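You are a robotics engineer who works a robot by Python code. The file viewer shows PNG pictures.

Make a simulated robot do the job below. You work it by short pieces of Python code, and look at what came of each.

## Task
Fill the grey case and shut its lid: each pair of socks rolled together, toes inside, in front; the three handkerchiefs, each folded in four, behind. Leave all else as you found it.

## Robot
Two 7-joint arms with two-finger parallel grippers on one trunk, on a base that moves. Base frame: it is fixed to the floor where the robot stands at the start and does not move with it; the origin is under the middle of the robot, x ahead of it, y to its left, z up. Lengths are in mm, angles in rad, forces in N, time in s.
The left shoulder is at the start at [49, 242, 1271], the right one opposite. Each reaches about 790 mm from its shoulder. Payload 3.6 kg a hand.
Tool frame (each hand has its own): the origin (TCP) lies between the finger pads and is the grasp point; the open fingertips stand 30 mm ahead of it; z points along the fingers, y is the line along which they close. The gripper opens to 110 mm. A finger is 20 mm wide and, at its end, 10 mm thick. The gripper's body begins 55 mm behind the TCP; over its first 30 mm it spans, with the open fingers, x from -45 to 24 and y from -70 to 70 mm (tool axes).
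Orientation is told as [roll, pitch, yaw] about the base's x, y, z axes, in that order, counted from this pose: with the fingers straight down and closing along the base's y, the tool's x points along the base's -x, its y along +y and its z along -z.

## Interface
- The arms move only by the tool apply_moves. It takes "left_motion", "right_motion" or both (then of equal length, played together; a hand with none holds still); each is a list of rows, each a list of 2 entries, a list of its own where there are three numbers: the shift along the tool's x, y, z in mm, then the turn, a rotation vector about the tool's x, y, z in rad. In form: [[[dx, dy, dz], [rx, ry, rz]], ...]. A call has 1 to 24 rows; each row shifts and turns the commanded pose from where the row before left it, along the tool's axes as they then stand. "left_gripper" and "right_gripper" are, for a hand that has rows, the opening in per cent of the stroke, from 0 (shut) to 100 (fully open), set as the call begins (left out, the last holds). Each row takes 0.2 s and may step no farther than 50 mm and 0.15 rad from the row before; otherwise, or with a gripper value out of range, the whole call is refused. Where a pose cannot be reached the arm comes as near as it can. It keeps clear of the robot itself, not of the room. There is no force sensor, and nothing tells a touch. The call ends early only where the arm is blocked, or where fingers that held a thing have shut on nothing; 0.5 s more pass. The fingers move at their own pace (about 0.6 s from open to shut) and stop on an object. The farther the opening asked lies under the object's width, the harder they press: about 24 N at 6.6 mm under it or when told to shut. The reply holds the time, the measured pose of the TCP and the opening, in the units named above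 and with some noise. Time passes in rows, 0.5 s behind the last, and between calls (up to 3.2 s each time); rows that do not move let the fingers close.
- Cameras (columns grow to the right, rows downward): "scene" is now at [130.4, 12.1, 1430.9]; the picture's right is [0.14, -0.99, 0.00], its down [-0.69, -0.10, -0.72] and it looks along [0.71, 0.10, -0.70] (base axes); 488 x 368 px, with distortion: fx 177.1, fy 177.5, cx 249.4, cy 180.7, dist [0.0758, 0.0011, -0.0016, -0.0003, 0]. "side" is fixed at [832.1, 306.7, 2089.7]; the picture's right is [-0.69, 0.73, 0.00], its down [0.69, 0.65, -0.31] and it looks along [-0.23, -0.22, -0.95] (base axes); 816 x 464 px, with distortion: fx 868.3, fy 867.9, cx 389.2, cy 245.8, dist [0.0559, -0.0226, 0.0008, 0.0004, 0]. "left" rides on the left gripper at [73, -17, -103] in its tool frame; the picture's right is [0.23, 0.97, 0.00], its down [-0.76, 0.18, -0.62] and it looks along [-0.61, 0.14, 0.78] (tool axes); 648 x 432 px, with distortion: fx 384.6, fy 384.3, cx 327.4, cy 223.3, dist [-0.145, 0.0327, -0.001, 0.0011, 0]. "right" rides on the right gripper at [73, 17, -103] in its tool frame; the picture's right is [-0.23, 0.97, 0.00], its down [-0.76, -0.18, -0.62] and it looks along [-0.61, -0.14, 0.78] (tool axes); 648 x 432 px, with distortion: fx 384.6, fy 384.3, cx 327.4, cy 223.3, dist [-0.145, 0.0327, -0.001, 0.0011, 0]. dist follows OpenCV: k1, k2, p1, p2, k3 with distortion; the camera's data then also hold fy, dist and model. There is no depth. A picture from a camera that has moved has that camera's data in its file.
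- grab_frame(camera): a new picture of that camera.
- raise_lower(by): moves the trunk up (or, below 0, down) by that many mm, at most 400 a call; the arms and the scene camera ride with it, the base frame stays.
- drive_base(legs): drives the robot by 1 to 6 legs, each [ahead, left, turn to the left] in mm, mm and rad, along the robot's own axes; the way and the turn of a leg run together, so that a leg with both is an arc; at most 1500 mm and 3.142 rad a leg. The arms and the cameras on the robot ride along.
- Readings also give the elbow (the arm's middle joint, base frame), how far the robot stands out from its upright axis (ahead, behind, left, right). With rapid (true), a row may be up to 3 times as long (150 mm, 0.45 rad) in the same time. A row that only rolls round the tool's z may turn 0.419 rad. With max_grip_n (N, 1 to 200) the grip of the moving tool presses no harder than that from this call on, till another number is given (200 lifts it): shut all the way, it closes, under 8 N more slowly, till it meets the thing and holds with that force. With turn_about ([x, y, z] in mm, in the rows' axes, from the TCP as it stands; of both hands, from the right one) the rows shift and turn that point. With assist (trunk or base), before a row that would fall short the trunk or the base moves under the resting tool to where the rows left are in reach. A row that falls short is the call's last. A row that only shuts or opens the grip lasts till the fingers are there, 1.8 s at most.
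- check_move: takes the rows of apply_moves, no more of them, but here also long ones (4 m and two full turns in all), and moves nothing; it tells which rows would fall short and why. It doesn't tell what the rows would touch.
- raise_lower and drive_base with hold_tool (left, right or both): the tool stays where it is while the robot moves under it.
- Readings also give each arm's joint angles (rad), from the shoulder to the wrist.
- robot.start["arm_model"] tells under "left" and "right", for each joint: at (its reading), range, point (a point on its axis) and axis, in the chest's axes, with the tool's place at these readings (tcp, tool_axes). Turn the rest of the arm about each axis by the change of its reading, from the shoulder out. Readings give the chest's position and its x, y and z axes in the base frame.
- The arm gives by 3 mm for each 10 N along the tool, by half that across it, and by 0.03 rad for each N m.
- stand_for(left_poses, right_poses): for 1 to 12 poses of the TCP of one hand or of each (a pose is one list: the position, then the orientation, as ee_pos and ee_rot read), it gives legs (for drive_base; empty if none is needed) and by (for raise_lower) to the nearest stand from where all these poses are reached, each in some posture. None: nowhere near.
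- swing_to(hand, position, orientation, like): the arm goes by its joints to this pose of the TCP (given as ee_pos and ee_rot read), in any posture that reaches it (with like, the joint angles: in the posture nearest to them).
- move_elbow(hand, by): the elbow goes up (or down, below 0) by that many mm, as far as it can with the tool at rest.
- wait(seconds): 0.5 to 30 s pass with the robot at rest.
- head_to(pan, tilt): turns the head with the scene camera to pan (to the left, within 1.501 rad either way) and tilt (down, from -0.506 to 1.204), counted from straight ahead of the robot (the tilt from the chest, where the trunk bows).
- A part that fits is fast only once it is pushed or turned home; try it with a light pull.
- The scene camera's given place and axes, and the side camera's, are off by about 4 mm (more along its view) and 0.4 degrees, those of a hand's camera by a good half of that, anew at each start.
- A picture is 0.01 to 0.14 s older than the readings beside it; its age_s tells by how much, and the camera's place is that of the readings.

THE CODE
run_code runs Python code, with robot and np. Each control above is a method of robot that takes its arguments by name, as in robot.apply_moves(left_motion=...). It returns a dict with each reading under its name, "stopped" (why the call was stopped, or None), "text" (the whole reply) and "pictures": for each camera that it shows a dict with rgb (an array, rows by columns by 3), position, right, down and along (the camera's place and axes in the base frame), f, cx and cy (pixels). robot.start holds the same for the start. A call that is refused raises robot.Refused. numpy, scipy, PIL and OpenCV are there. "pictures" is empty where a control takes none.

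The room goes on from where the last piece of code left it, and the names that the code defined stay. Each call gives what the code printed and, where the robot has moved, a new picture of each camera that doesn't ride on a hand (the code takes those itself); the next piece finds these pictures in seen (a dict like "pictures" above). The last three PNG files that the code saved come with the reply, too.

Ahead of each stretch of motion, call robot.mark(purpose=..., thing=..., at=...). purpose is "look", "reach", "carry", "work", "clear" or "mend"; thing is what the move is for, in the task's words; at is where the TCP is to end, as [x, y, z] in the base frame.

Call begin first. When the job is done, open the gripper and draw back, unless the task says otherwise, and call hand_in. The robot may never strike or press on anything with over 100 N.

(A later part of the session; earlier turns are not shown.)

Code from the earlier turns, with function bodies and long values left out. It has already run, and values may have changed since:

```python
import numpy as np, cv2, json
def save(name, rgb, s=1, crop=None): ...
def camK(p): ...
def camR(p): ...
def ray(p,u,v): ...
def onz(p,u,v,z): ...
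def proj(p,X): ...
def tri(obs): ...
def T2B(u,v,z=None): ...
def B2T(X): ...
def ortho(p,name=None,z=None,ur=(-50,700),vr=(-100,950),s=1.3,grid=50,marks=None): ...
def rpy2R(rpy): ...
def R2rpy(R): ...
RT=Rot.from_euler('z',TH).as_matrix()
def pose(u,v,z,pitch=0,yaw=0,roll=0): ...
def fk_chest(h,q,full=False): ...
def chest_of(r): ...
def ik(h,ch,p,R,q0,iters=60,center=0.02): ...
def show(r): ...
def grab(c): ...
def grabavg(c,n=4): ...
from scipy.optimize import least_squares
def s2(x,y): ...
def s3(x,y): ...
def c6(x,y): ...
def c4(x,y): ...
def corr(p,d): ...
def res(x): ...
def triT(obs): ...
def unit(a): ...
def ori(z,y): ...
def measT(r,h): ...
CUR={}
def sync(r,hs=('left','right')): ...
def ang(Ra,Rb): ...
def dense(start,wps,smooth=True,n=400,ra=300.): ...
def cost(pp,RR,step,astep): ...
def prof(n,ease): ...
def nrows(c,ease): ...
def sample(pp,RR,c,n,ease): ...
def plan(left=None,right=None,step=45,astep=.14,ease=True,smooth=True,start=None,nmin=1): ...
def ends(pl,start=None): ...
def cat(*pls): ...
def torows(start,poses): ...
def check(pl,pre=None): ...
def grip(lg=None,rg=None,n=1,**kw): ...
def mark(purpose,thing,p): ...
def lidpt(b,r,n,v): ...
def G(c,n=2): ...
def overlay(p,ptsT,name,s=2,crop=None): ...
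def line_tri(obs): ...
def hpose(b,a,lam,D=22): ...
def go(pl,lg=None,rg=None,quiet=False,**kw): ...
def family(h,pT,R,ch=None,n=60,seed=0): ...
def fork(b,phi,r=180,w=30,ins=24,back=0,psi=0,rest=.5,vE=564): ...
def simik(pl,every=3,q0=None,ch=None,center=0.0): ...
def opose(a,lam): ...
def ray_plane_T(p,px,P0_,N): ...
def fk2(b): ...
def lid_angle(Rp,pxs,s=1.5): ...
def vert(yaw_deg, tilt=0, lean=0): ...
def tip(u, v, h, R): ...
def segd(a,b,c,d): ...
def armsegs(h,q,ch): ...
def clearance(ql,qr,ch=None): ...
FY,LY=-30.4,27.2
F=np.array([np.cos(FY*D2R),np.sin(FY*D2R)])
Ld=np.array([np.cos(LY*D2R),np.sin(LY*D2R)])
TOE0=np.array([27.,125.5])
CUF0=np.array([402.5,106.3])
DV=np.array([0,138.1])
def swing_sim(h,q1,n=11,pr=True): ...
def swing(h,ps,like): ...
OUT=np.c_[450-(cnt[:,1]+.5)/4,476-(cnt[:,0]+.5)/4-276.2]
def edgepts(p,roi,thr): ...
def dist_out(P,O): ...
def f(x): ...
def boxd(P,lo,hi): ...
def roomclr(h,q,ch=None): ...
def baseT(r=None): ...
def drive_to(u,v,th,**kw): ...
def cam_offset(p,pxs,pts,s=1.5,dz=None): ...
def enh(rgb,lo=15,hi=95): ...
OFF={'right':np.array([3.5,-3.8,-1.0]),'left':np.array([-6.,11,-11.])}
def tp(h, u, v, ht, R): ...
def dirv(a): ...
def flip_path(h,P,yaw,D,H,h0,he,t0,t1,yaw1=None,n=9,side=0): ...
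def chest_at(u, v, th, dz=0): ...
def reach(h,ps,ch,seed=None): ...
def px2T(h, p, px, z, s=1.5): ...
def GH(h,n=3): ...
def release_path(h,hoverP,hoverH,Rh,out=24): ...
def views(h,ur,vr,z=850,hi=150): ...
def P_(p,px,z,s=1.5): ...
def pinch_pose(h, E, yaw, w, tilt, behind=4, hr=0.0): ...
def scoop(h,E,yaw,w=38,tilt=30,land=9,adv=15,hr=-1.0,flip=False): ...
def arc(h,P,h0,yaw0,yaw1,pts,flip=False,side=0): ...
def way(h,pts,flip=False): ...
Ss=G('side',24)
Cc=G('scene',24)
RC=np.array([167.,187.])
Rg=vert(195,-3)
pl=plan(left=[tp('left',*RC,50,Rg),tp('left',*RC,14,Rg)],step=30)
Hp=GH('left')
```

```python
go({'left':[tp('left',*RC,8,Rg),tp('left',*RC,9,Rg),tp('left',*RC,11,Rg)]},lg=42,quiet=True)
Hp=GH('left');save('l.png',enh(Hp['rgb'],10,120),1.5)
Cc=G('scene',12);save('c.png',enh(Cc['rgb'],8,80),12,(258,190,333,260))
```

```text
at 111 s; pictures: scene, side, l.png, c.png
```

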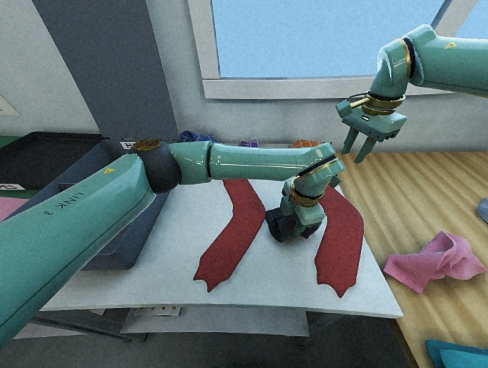

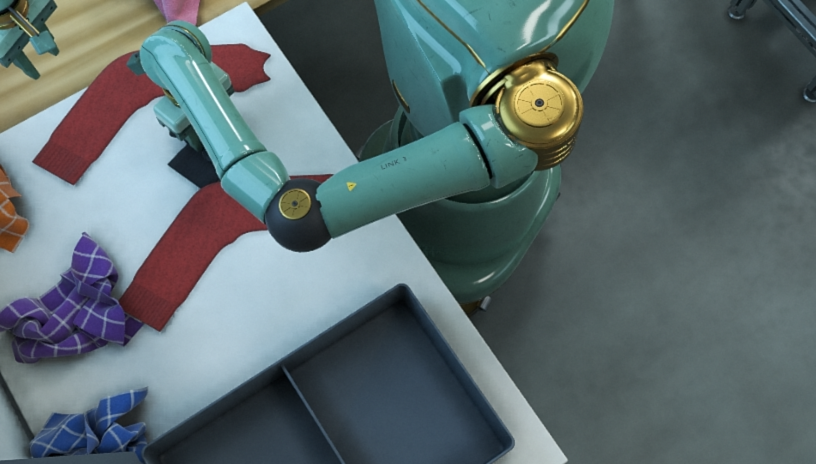

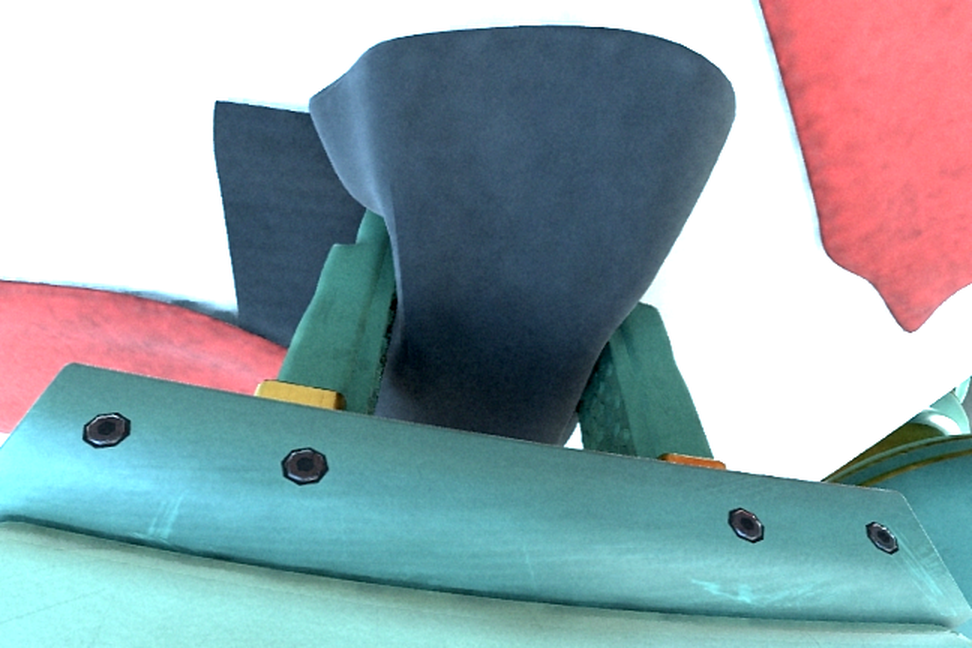

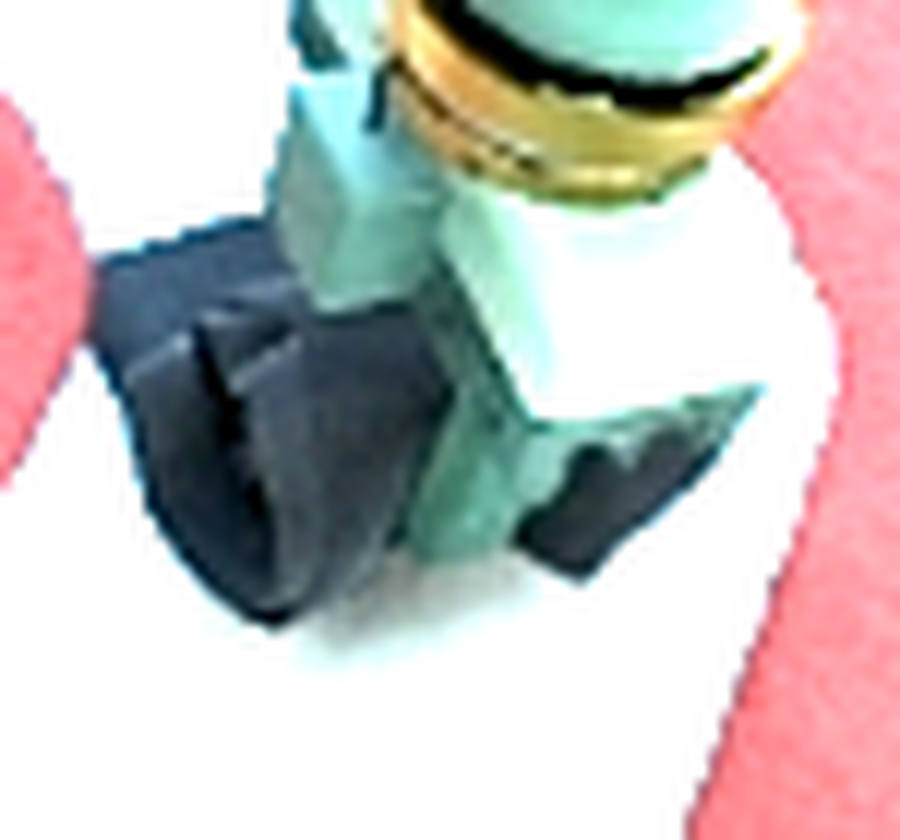

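```python
grip(lg=0,max_grip_n=6)
Hp=GH('left');save('l.png',enh(Hp['rgb'],10,120),1.5)
pl=plan(left=[tp('left',RC[0]-4,RC[1]+4,60,Rg),tp('left',RC[0],RC[1]+40,150,vert(192,0))],step=35)
mark('carry','black sock roll',tp('left',170,765,40,vert(180,30))[0])
if 'every row' in check(pl):
    go(pl)
    Hp=GH('left');save('l2.png',enh(Hp['rgb'],10,120),1.5)
    Hr=GH('right');save('r.png',enh(Hr['rgb'],10,160),1.5)
```

```text
t=112.1 stopped=None
l: T[168.8 173.1 889.2] z[ 0.05  0.02 -1.  ] y[-0.96 -0.26 -0.05] open 29.5 q[ 1.66 -0.03 -1.55  1.48 -2.38  1.96 -0.33] elb[ 143.3  458.9 1079.9]
r: T[323.   18.7 999.1] z[ 0.  0. -1.] y[0.89 0.46 0.  ] open 34.4 q[ 2.08  0.46 -1.88  1.12 -1.85  1.85 -2.13] elb[  54.8  -95.  1191.9]
check: every row is in reach
t=113.8 stopped=None
l: T[ 169.5  213.1 1028. ] z[ 0.  0. -1.] y[-0.98 -0.21 -0.  ] open 27.8 q[ 1.92  0.1  -1.41  1.57 -2.19  2.17 -0.51] elb[ 148.2  497.2 1166. ]
r: T[322.8  18.5 999.1] z[ 0.  0. -1.] y[0.89 0.46 0.  ] open 34.4 q[ 2.07  0.46 -1.88  1.11 -1.85  1.85 -2.13] elb[  54.3  -94.1 1192.8]
at 115 s; pictures: scene, side, l.png, l2.png, r.png
```

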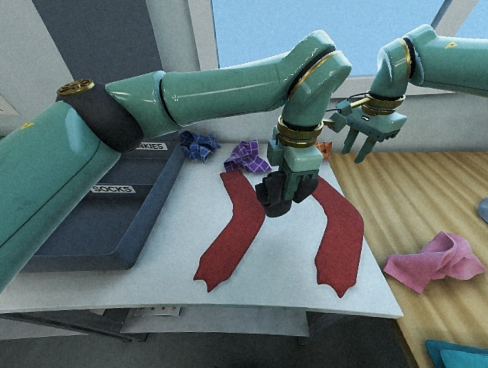

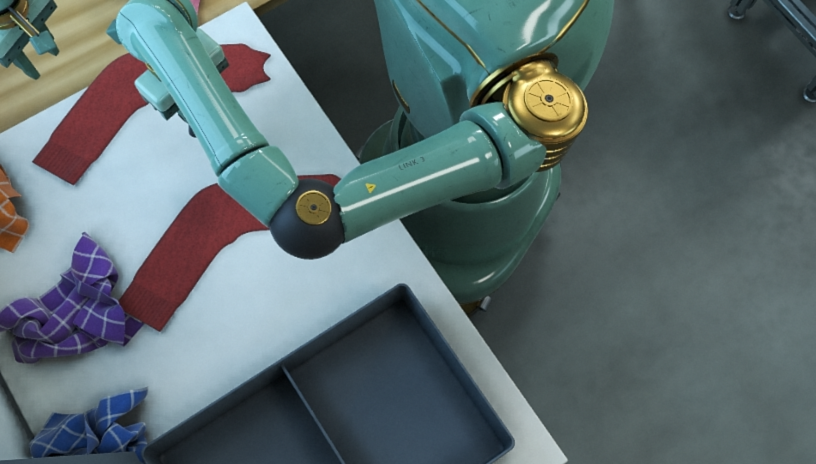

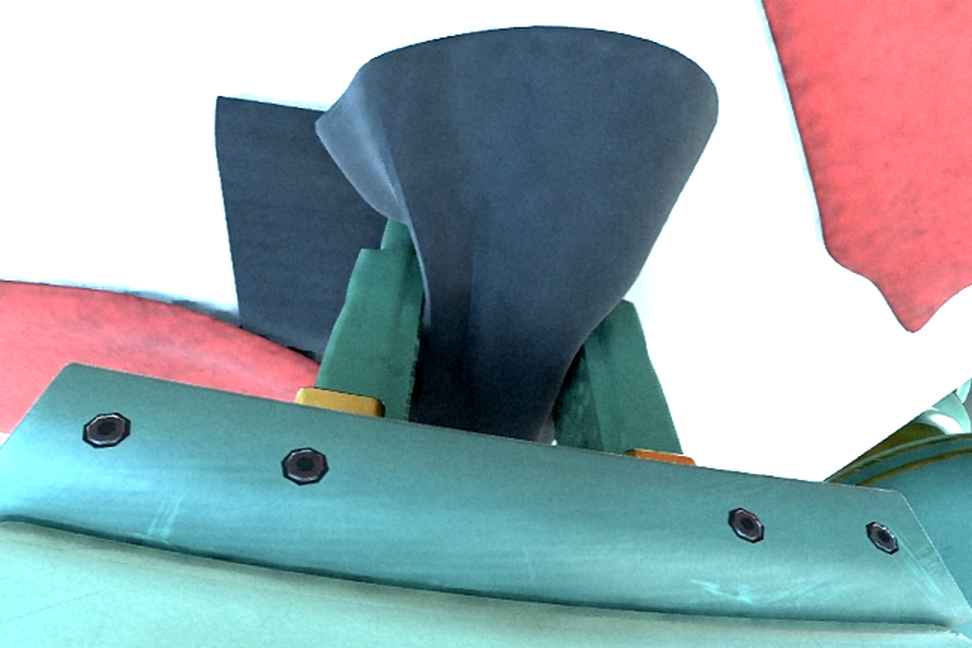

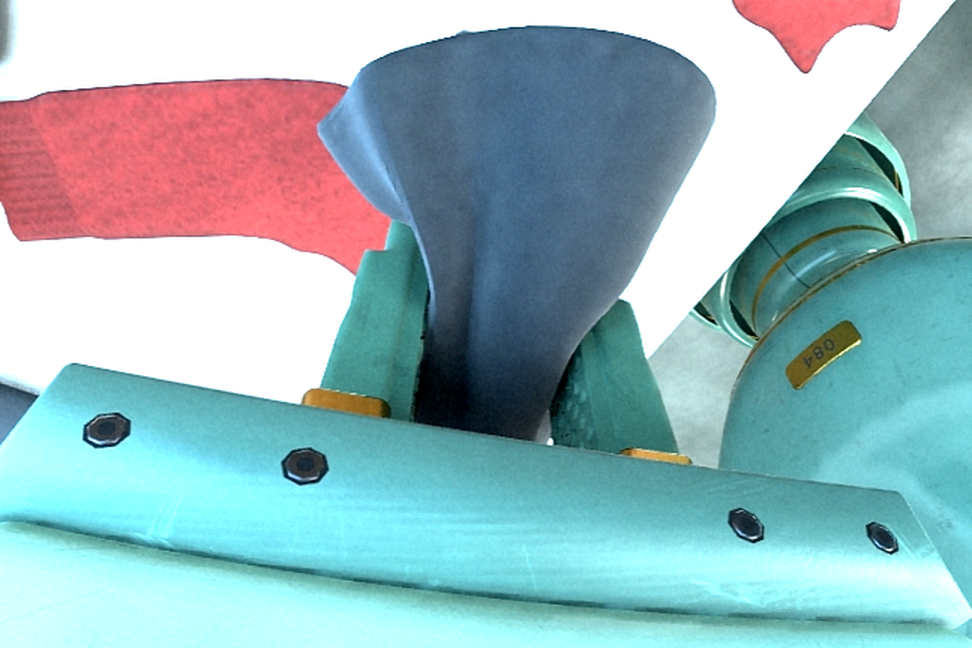

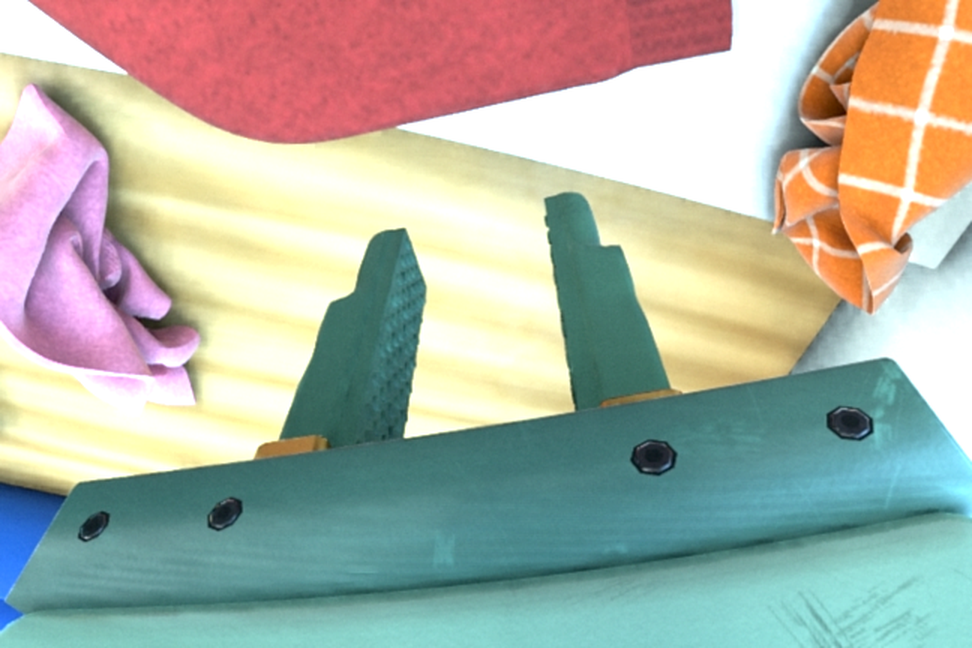

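```python
for st in((-256,300,-.107),(-268,305,0.),(-262,295,-.05)):
    c2=chest_at(*st);print(st)
    print(reach('left',tp('left',*(TOE0+28*F),2,vert(FY+180)),c2))
    print(reach('right',tp('right',*(CUF0-14*Ld),2,vert(LY)),c2))
    for y,t in((0,-30),(15,-32),(25,-35)):print(y,t,reach('left',tp('left',160,752,24,vert(y+180,-t)),c2))
```

```text
(-256, 300, -0.107)
l [ 53.  97. 880.] err 0.0 0.00 q[ 1.86 -0.35 -1.79  1.52 -1.95  1.58 -0.61] elb[ 132.  368. 1136.]
r [387. 104. 871.] err 0.0 0.00 q[ 1.79  0.15 -1.87  0.75 -1.84  1.64 -2.06] elb[ 122.   -2. 1112.]
0 -30 l [177. 738. 898.] err 0.0 0.00 q[ 2.01  1.31 -2.04  1.59 -2.16  2.29 -2.03] elb[   0.  812. 1131.]
15 -32 l [177. 742. 897.] err 0.0 0.00 q[ 1.94  1.33 -1.96  1.5  -2.07  2.29 -1.88] elb[  -4.  814. 1124.]
25 -35 l [178. 745. 897.] err 0.0 0.00 q[ 1.88  1.33 -1.92  1.42 -2.    2.31 -1.79] elb[  -4.  814. 1120.]
(-268, 305, 0.0)
l [ 53.  97. 880.] err 37.5 0.07 q[ 1.74 -0.38 -1.7   1.36 -2.13  1.75 -0.83] elb[ 105.  404. 1103.]
r [387. 104. 871.] err 0.0 0.00 q[ 1.81  0.35 -1.88  0.92 -1.85  1.61 -1.98] elb[ 130.  -17. 1119.]
0 -30 l [177. 738. 898.] err 0.0 0.00 q[ 2.01  1.05 -2.09  1.45 -2.01  2.19 -2.01] elb[   3.  805. 1145.]
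15 -32 l [177. 742. 897.] err 0.0 0.00 q[ 1.95  1.07 -2.03  1.36 -1.94  2.22 -1.86] elb[  -2.  808. 1136.]
25 -35 l [178. 745. 897.] err 0.0 0.00 q[ 1.91  1.08 -2.    1.28 -1.89  2.25 -1.79] elb[  -2.  809. 1129.]
(-262, 295, -0.05)
l [ 53.  97. 880.] err 0.0 0.00 q[ 1.79 -0.38 -1.74  1.47 -2.06  1.68 -0.71] elb[ 117.  376. 1117.]
r [387. 104. 871.] err 0.0 0.00 q[ 1.8   0.24 -1.88  0.84 -1.84  1.62 -2.  ] elb[ 128.  -14. 1116.]
0 -30 l [177. 738. 898.] err 0.0 0.00 q[ 2.02  1.18 -2.08  1.51 -2.08  2.23 -2.04] elb[   0.  803. 1140.]
15 -32 l [177. 742. 897.] err 0.0 0.00 q[ 1.96  1.2  -2.02  1.41 -2.01  2.26 -1.89] elb[  -3.  805. 1132.]
25 -35 l [178. 745. 897.] err 0.0 0.00 q[ 1.91  1.2  -1.98  1.33 -1.95  2.28 -1.81] elb[  -3.  806. 1126.]
at 115 s; pictures: none, as the robot has not moved
```

```python
drive_to(-260,299,-0.107)
pl=plan(left=way('left',[(195,450,180,6,0),(200,690,180,2,4),(205,755,150,0,6),(205,758,78,0,6)],flip=True),step=48)
pl2=plan(left=way('left',[(196,758,62,0,6),(172,758,42,0,2),(152,758,26,0,-6),(150,758,22,0,-14),(160,758,24,0,-32)],flip=True),step=22,astep=.12,start=ends(pl))
if 'every row' in check(cat(pl,pl2)):
    go(pl,quiet=True)
    Hp=GH('left');save('l.png',enh(Hp['rgb'],10,140),1.5)
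    Cc=G('scene',8);save('c.png',enh(Cc['rgb'],8,110),6,(0,130,180,290))
```

```text
t=116.4 stopped=None
l: T[ 191.5  210.6 1027.8] z[ 0.  0. -1.] y[-0.98 -0.21 -0.  ] open 27.8 q[ 1.92  0.1  -1.41  1.56 -2.19  2.17 -0.51] elb[ 170.4  494.6 1165.9]
r: T[344.7  16.5 999.3] z[ 0.  0. -1.] y[0.89 0.46 0.  ] open 34.4 q[ 2.07  0.46 -1.88  1.11 -1.85  1.85 -2.13] elb[  76.7  -96.8 1193. ]
base [-2.623e+02  2.988e+02 -1.080e-01]
check: every row is in reach
at 121 s; pictures: scene, side, l.png, c.png
```

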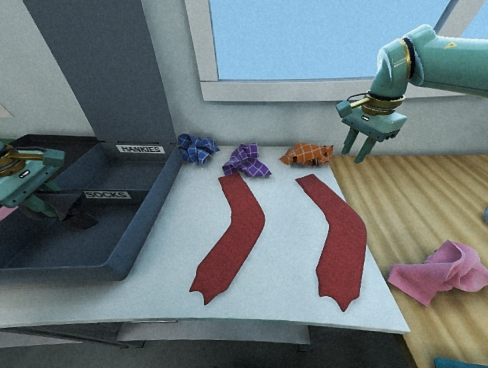

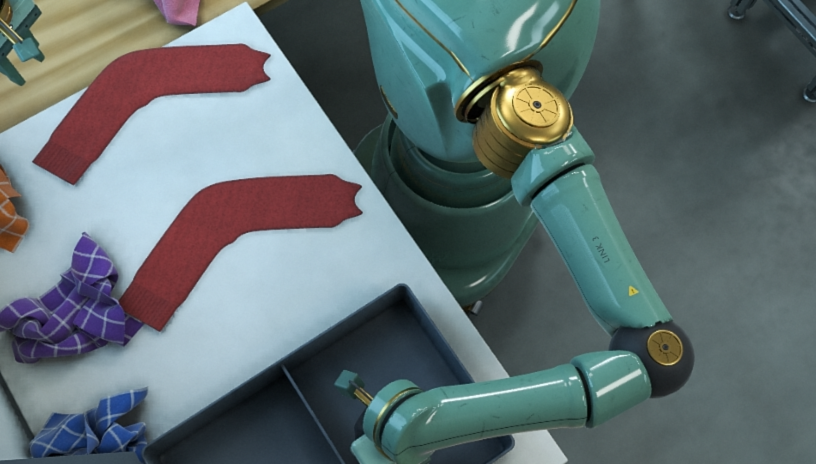

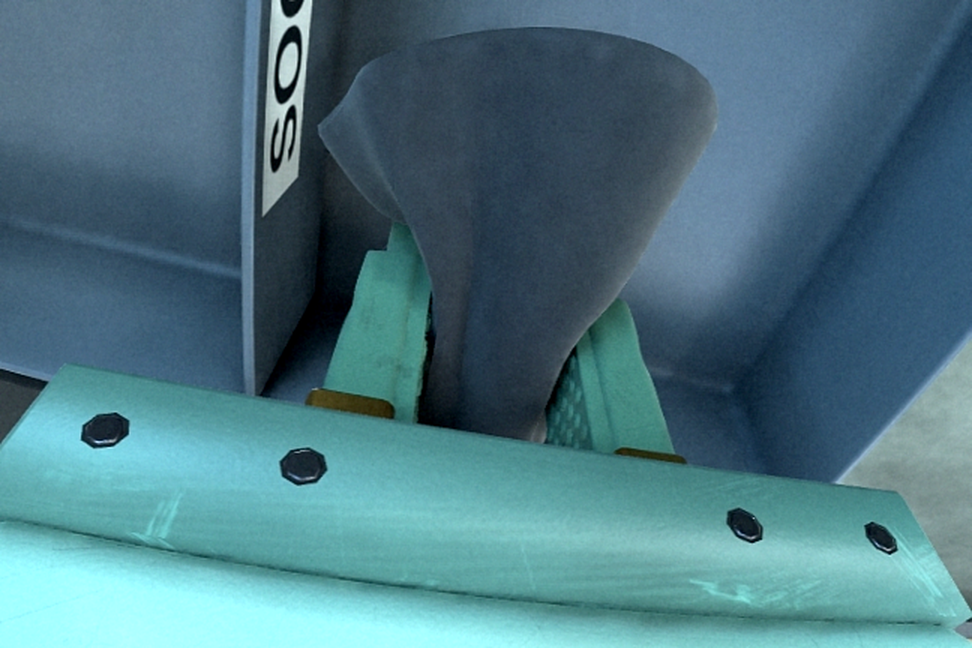

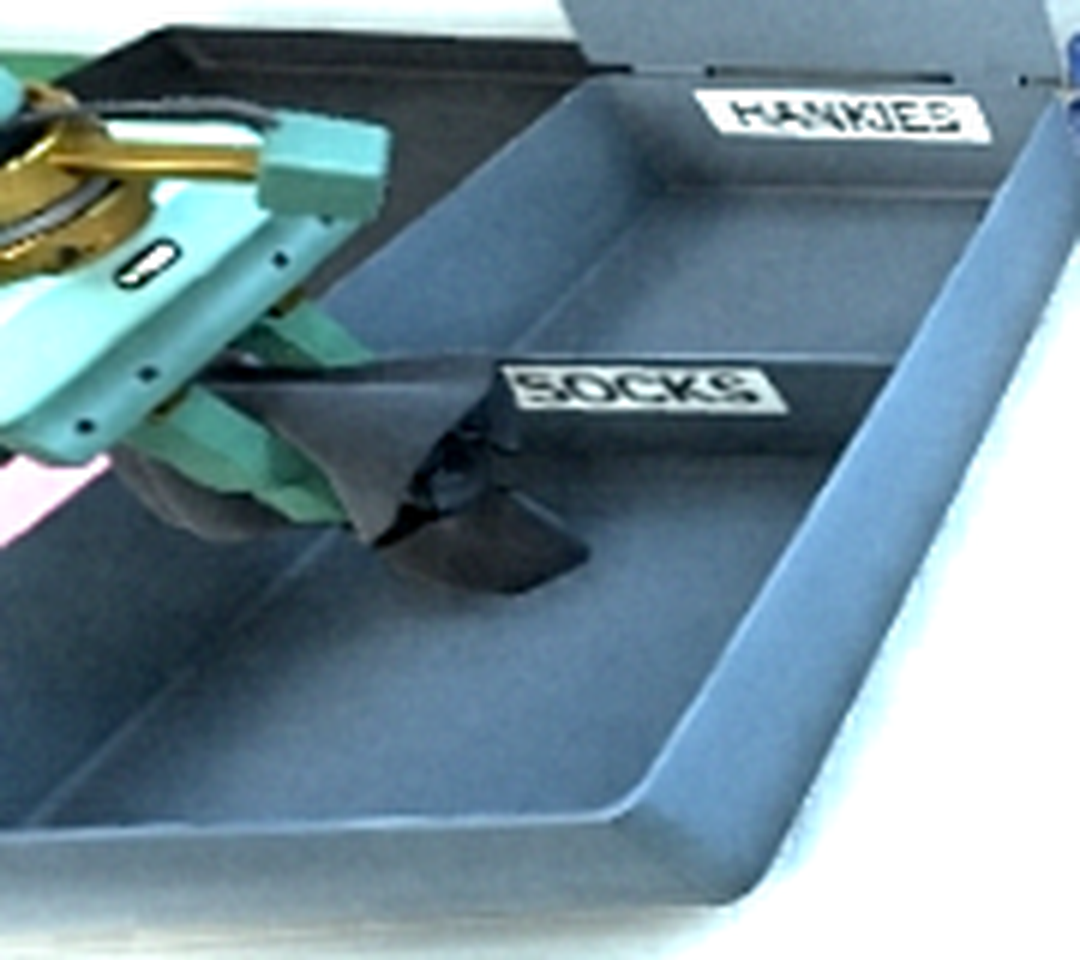

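```python
print(P_(Hp,(735,395),842).round(),P_(Hp,(832,482),924).round(),P_(Hp,(322,288),842).round())
pl2=plan(left=way('left',[(203,758,64,0,6),(185,758,50,0,4),(160,758,32,0,-2),(150,758,22,0,-12),(162,758,25,0,-33)],flip=True),step=22,astep=.12)
if 'every row' in check(pl2):
    go(pl2)
    Hp=GH('left');save('l.png',enh(Hp['rgb'],10,140),1.5)
    Cc=G('scene',8);save('c.png',enh(Cc['rgb'],8,110),6,(0,130,180,290))
```

```text
[ 73. 842. 842.] [ 76. 806. 924.] [272. 839. 842.]
check: every row is in reach
t=122.9 stopped=None
l: T[180.4 745.  898.2] z[-0.54 -0.   -0.84] y[-0.84 -0.    0.54] open 24.8 q[ 1.95  1.28 -1.98  1.51 -2.23  2.39 -2.15] elb[   7.8  804.8 1126. ]
r: T[344.6  16.8 999.3] z[ 0.  0. -1.] y[0.89 0.46 0.  ] open 34.4 q[ 2.07  0.46 -1.88  1.11 -1.85  1.85 -2.13] elb[  76.7  -96.8 1193. ]
at 123 s; pictures: scene, side, l.png, c.png
```

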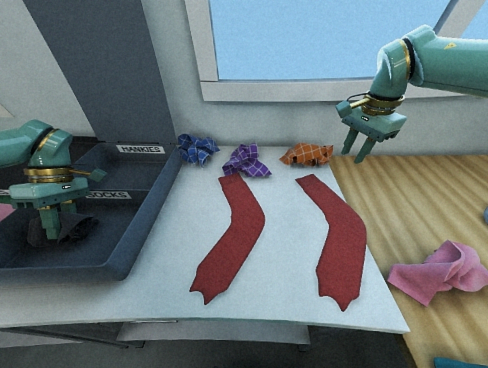

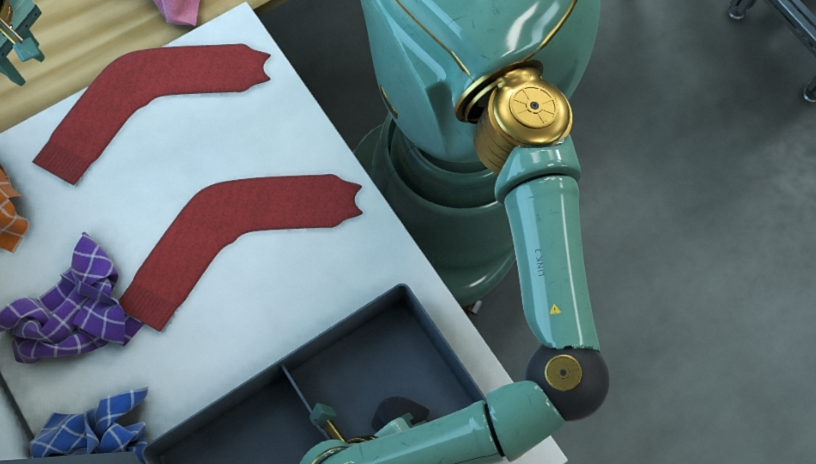

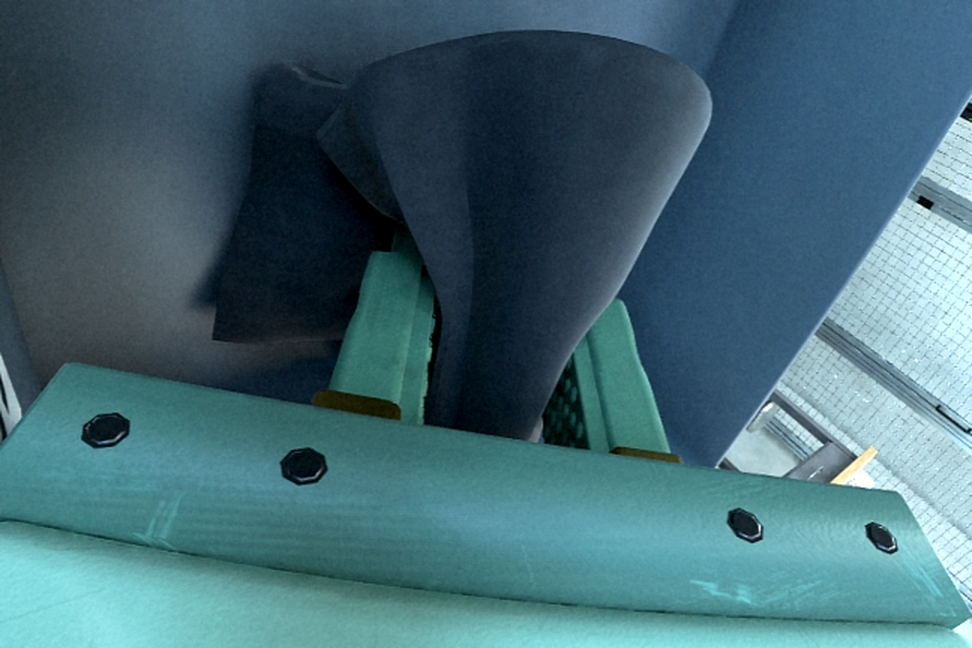

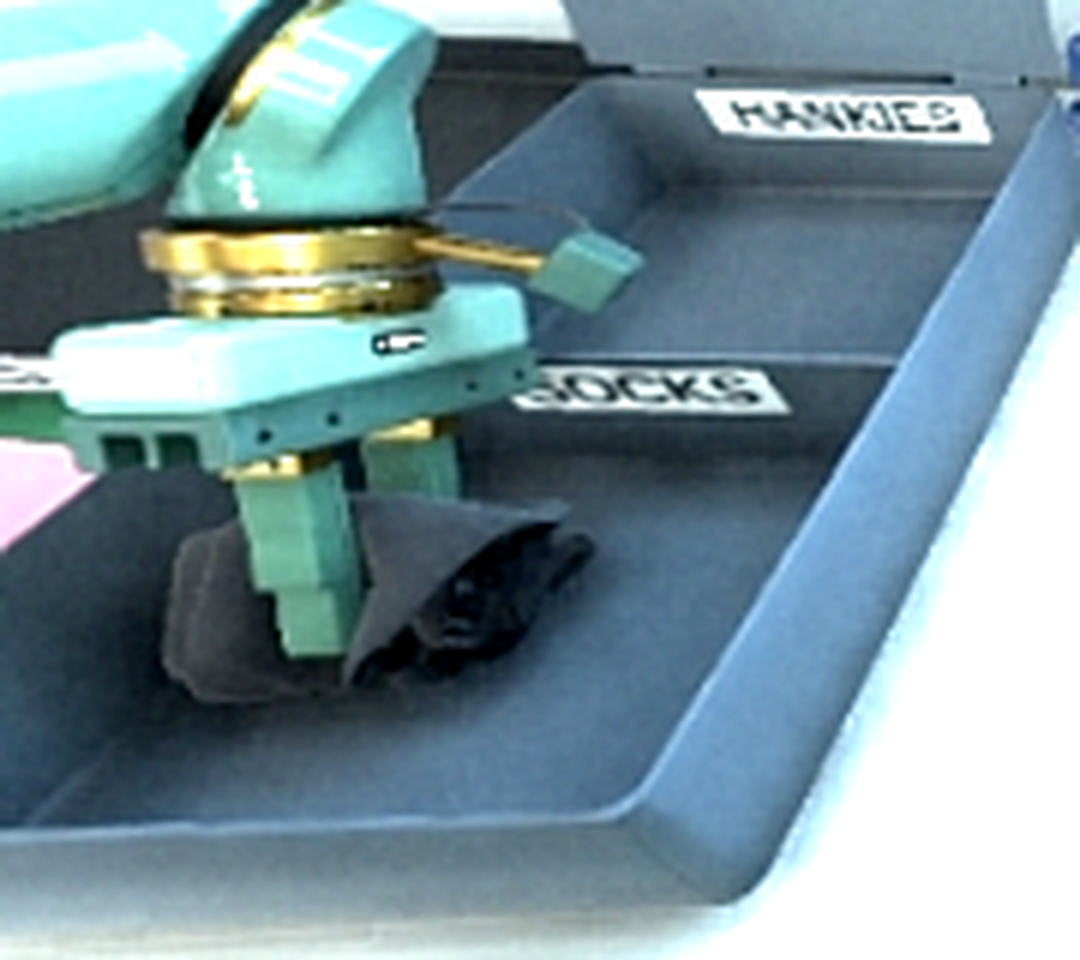

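```python
go({'left':way('left',[(154,758,25,0,-33),(146,758,25,0,-33)],flip=True)},quiet=True)
pl=plan(left=way('left',[(156,758,42,0,-33),(176,758,76,0,-30),(185,750,112,0,-18),(175,680,165,0,0)],flip=True),step=35)
mark('clear','black sock roll',pl['left'][-1][0])
if 'every row' in check(pl):
    go(pl,lg=46,max_grip_n=200)
    Hp=GH('left',6);save('l.png',enh(Hp['rgb'],10,140),1.5)
    Cc=G('scene',12);save('c.png',enh(Cc['rgb'],8,90),8,(0,180,130,280))
```

```text
check: every row is in reach
t=126.1 stopped=None
l: T[ 177.3  666.9 1043.1] z[-0. -0. -1.] y[-1. -0.  0.] open 45.8 q[ 2.26  1.46 -1.69  2.04 -2.24  2.37 -1.74] elb[ -46.8  826.3 1144. ]
r: T[344.8  16.8 999.1] z[ 0.  0. -1.] y[0.89 0.46 0.  ] open 34.4 q[ 2.07  0.46 -1.88  1.11 -1.85  1.85 -2.13] elb[  76.7  -96.8 1193. ]
at 126 s; pictures: scene, side, l.png, c.png
```

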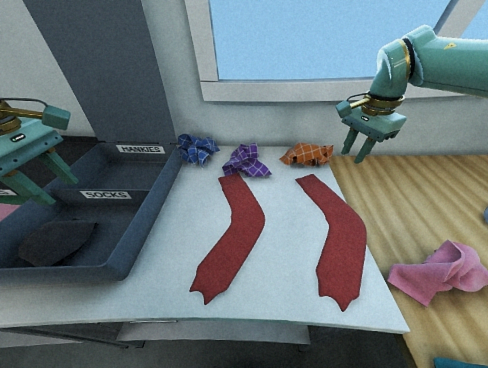

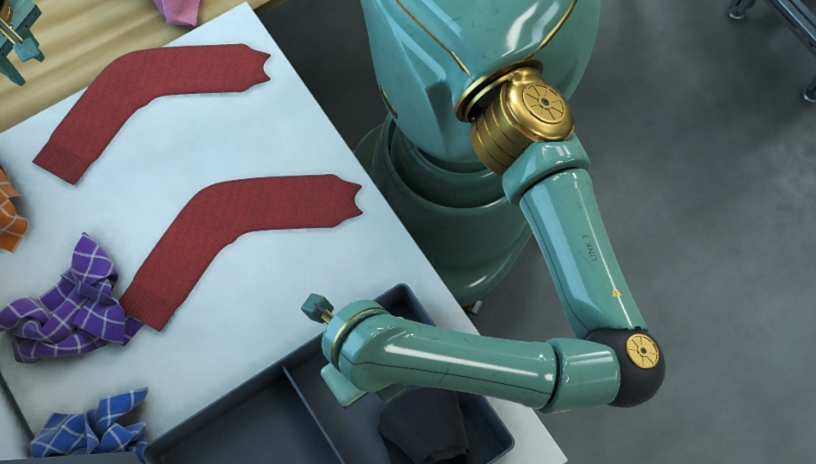

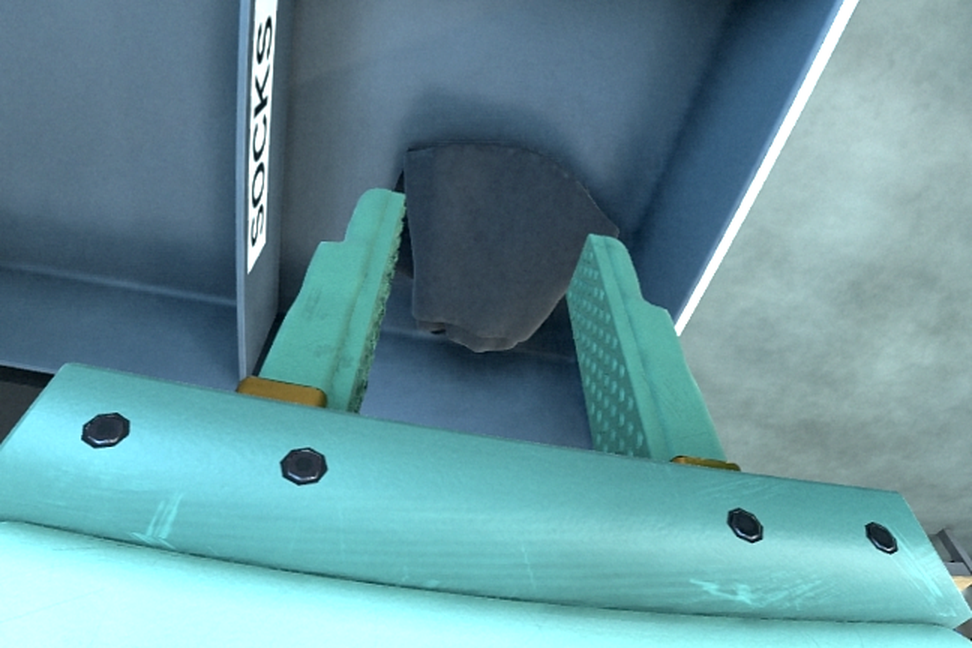

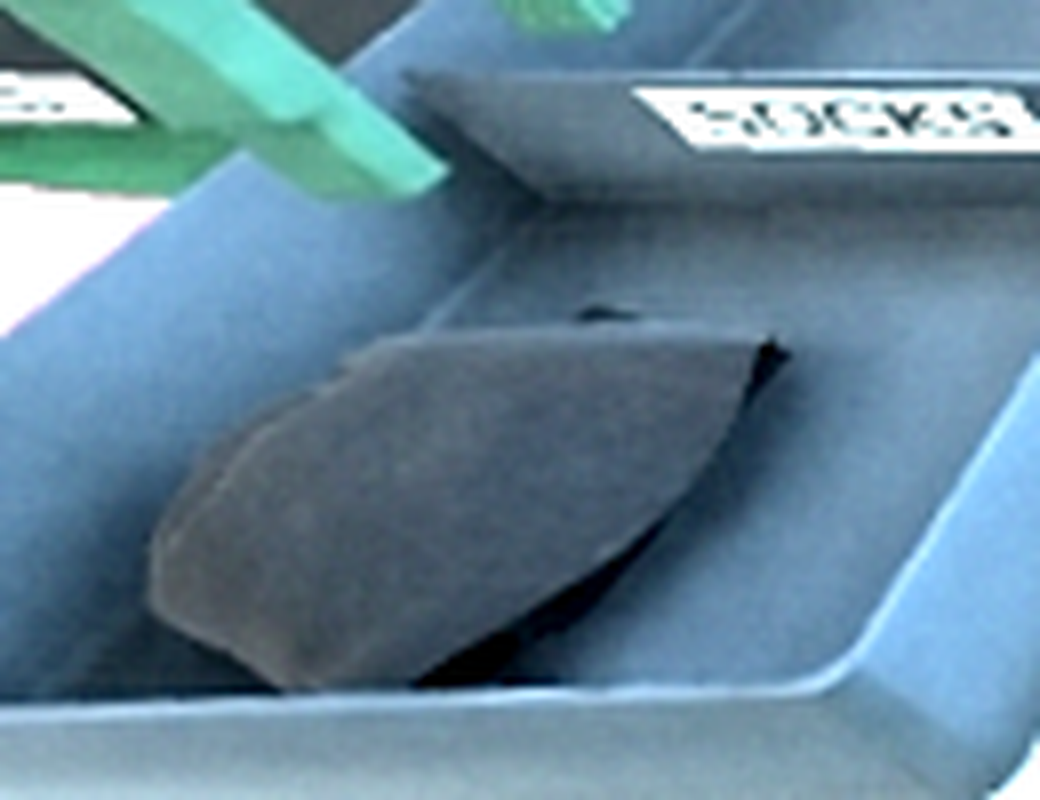

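```python
Rv=vert(178,0,-22)
print(Rv[:,2])
pl=plan(left=[tp('left',165,590,150,vert(180,0,-10)),tp('left',150,505,115,Rv)])
mark('reach','toe of the red sock',tp('left',*(TOE0+30*F),2,vert(FY+180))[0])
if 'every row' in check(pl):
    go(pl,lg=40)
    Hp=GH('left',16);save('l.png',enh(Hp['rgb'],10,100),4,(200,100,480,300))
    Ss=G('side',16);save('s.png',enh(Ss['rgb'],14,75),8,(355,370,490,464))
```

```text
[ 0.01307358  0.37437839 -0.92718385]
check: every row is in reach
t=127.7 stopped=None
l: T[151.9 480.1 991. ] z[ 0.01  0.37 -0.93] y[-1.    0.03  0.  ] open 39.8 q[ 2.05  0.77 -1.69  2.24 -2.32  2.43 -0.97] elb[ 118.6  696.9 1180. ]
r: T[344.7  16.9 999.4] z[ 0.  0. -1.] y[0.89 0.46 0.  ] open 34.4 q[ 2.07  0.46 -1.88  1.11 -1.85  1.85 -2.13] elb[  76.7  -96.8 1193. ]
at 128 s; pictures: scene, side, l.png, s.png
```

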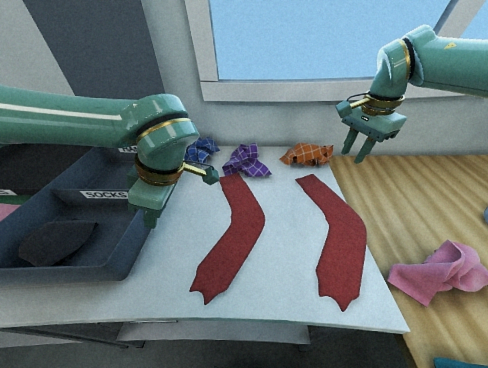

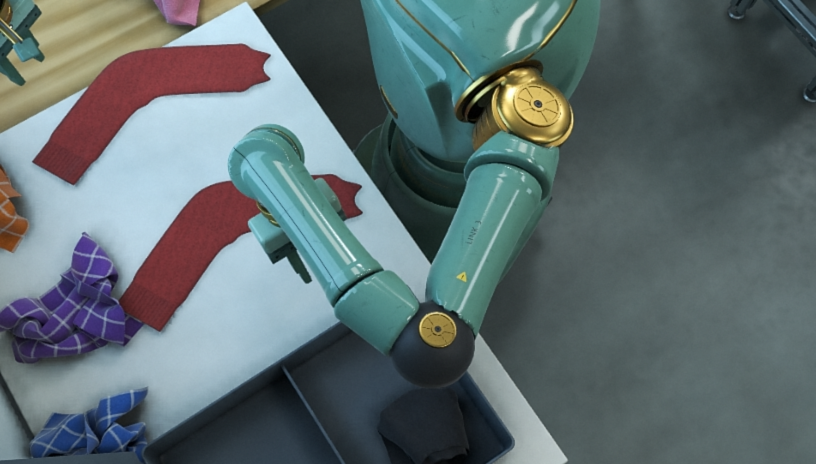

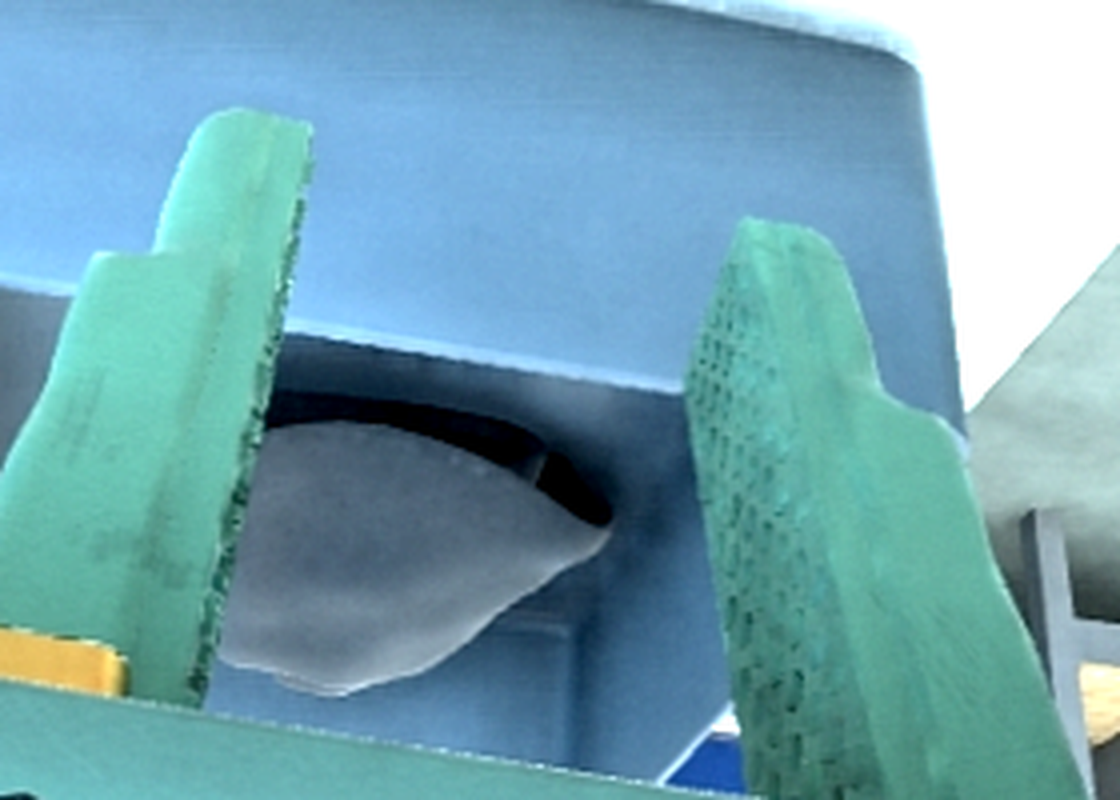

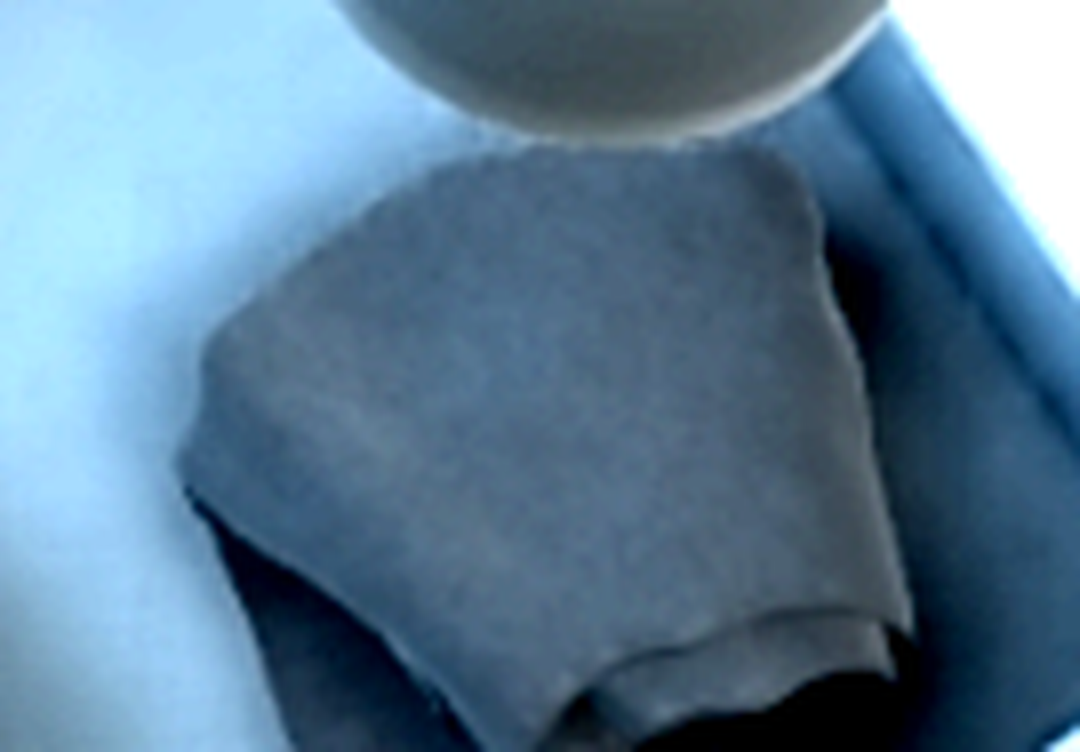

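```python
tpL=TOE0+27*F;cpR=CUF0-13*Ld
RfL=vert(FY+180);RlR=vert(LY)
pl=plan(left=[tp('left',110,300,110,vert(165,0,-5)),tp('left',*tpL,42,RfL)],right=[tp('right',365,70,100,RlR),tp('right',*cpR,42,RlR)])
mark('reach','red sock',tp('left',*tpL,0,RfL)[0])
if 'every row' in check(pl):
    go(pl,lg=36,rg=34)
    Hl=GH('left');Hr=GH('right')
    def outline_fit(Hp,O,col='red',ymax=250,zs=842,dzfree=True):
        im=cv2.GaussianBlur(Hp['rgb'].astype(float),(0,0),1);rd=im[...,0]-(im[...,1]+im[...,2])/2
        g=im.mean(2);red=rd>0.5*np.percentile(rd[rd>15],60)
        wh=(g>np.percentile(g[:ymax],85)*.62)&(np.abs(im[...,1]-im[...,0])<.35*g)&~red
        near=cv2.dilate(wh.astype(np.uint8),np.ones((5,5)))>0
        cs=cv2.findContours(red.astype(np.uint8),cv2.RETR_LIST,cv2.CHAIN_APPROX_NONE)[0];pts=np.vstack([c[:,0,:] for c in cs])
        pts=pts[near[pts[:,1],pts[:,0]]&(pts[:,0]>2)&(pts[:,0]<645)&(pts[:,1]>2)][::4]
        rays=[ray(Hp,*q) for q in pts.astype(float)];o=np.r_[B2T(rays[0][0])];D=np.array([RT.T@r[1] for r in rays])
        def PP(x):return (o+D*((zs+x[2]-o[2])/D[:,2])[:,None])[:,:2]+x[:2]
        keep=np.abs(dist_out(PP(np.zeros(3)),O))<18;D=D[keep]
        s=least_squares(lambda x:np.r_[dist_out(PP(x),O),x[2]*(0.05 if dzfree else 50)],[0,0,0.],loss='soft_l1')
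        return np.array([s.x[0],s.x[1],-s.x[2]]).round(1),len(D),np.abs(s.fun).mean().round(2)
    print('left',outline_fit(Hl,OUT),'right',outline_fit(Hr,OUT))
    overlay(Hl,[(*q,842) for q in OUT[::2]]+[(*tpL,842)],'l.png',1.5);overlay(Hr,[(*q,842) for q in OUT[::2]]+[(*cpR,842)],'r.png',1.5)
```

```text
check: every row is in reach
t=130.2 stopped=None
l: T[ 51.1  97.9 920.3] z[-0.  0. -1.] y[-0.86  0.51  0.  ] open 35.8 q[ 1.7  -0.31 -1.53  1.55 -2.32  2.01 -0.8 ] elb[ 135.1  374.7 1093.1]
r: T[387.9 104.3 911.3] z[ 0.  0. -1.] y[0.89 0.46 0.  ] open 34.4 q[ 1.86  0.13 -1.86  0.74 -1.84  1.73 -2.11] elb[1.188e+02 2.000e-01 1.132e+03]
left (array([ 7.7, -0.9, -2.6]), 63, np.float64(0.66)) right (array([-0. , -2.9, -5.4]), 91, np.float64(2.97))
at 130 s; pictures: scene, side, l.png, r.png
```

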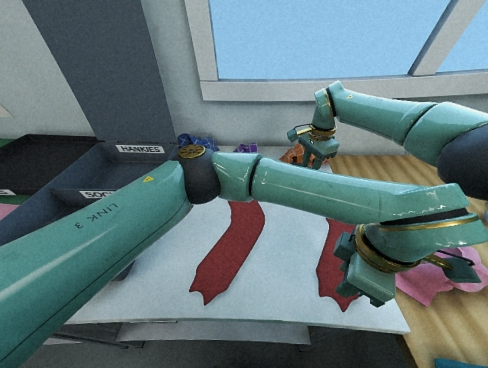

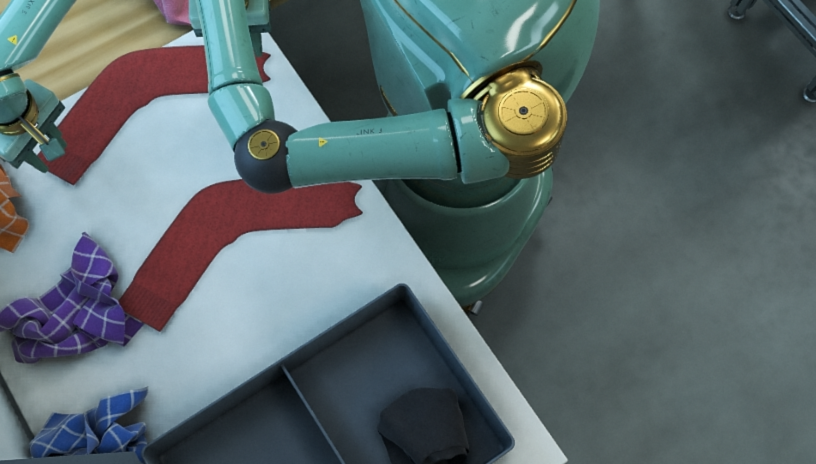

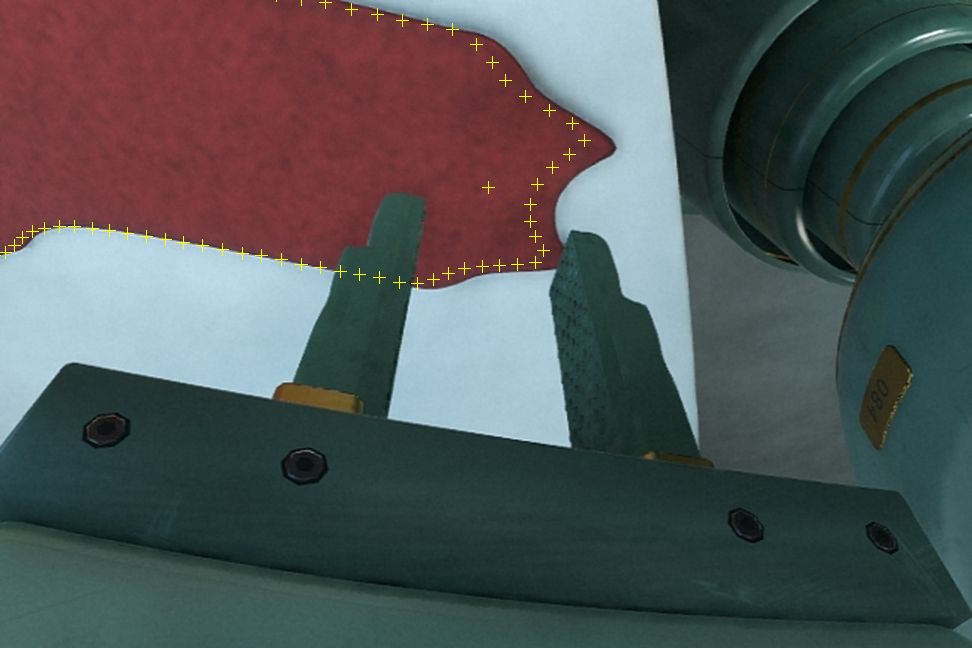

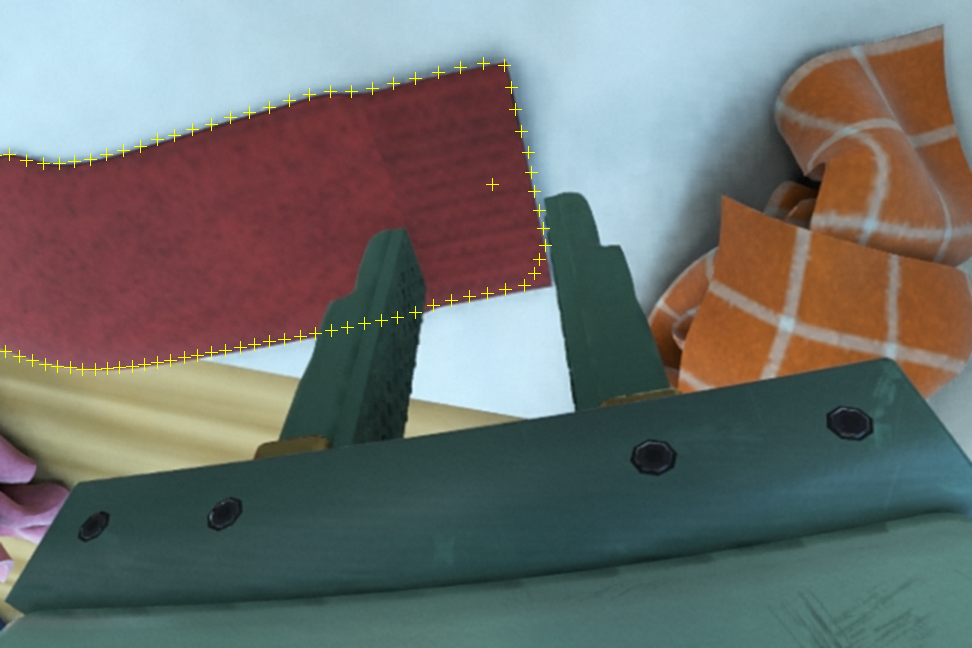

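```python
OFF['left']=np.array([5.5,13,-10.])
def land(hs,extra=None,**kw):
    # hs: {hand:(P,R,h)}
    pl=plan(**{h:[tp(h,*P,ht+12,R)] for h,(P,R,ht) in hs.items()},step=32)
    for h,(P,R,ht) in hs.items():pl[h]+=[tp(h,*P,ht+3.5,R),tp(h,*P,ht,R)]
    r=go(pl,quiet=True,**kw)
    d={h:round(float(measT(r,h)[0][2]-CUR[h][0][2]),1) for h in hs};print('press',d);return d
d=land({'left':(tpL,RfL,-1),'right':(cpR,RlR,-1)})
Hl=GH('left');Hr=GH('right');save('l.png',Hl['rgb'],1.5);save('r.png',Hr['rgb'],1.5)
```

```text
dev left [-0.5 -0.1  3. ] 0.005
press {'left': 3.0, 'right': 0.2}
at 131 s; pictures: scene, side, l.png, r.png
```

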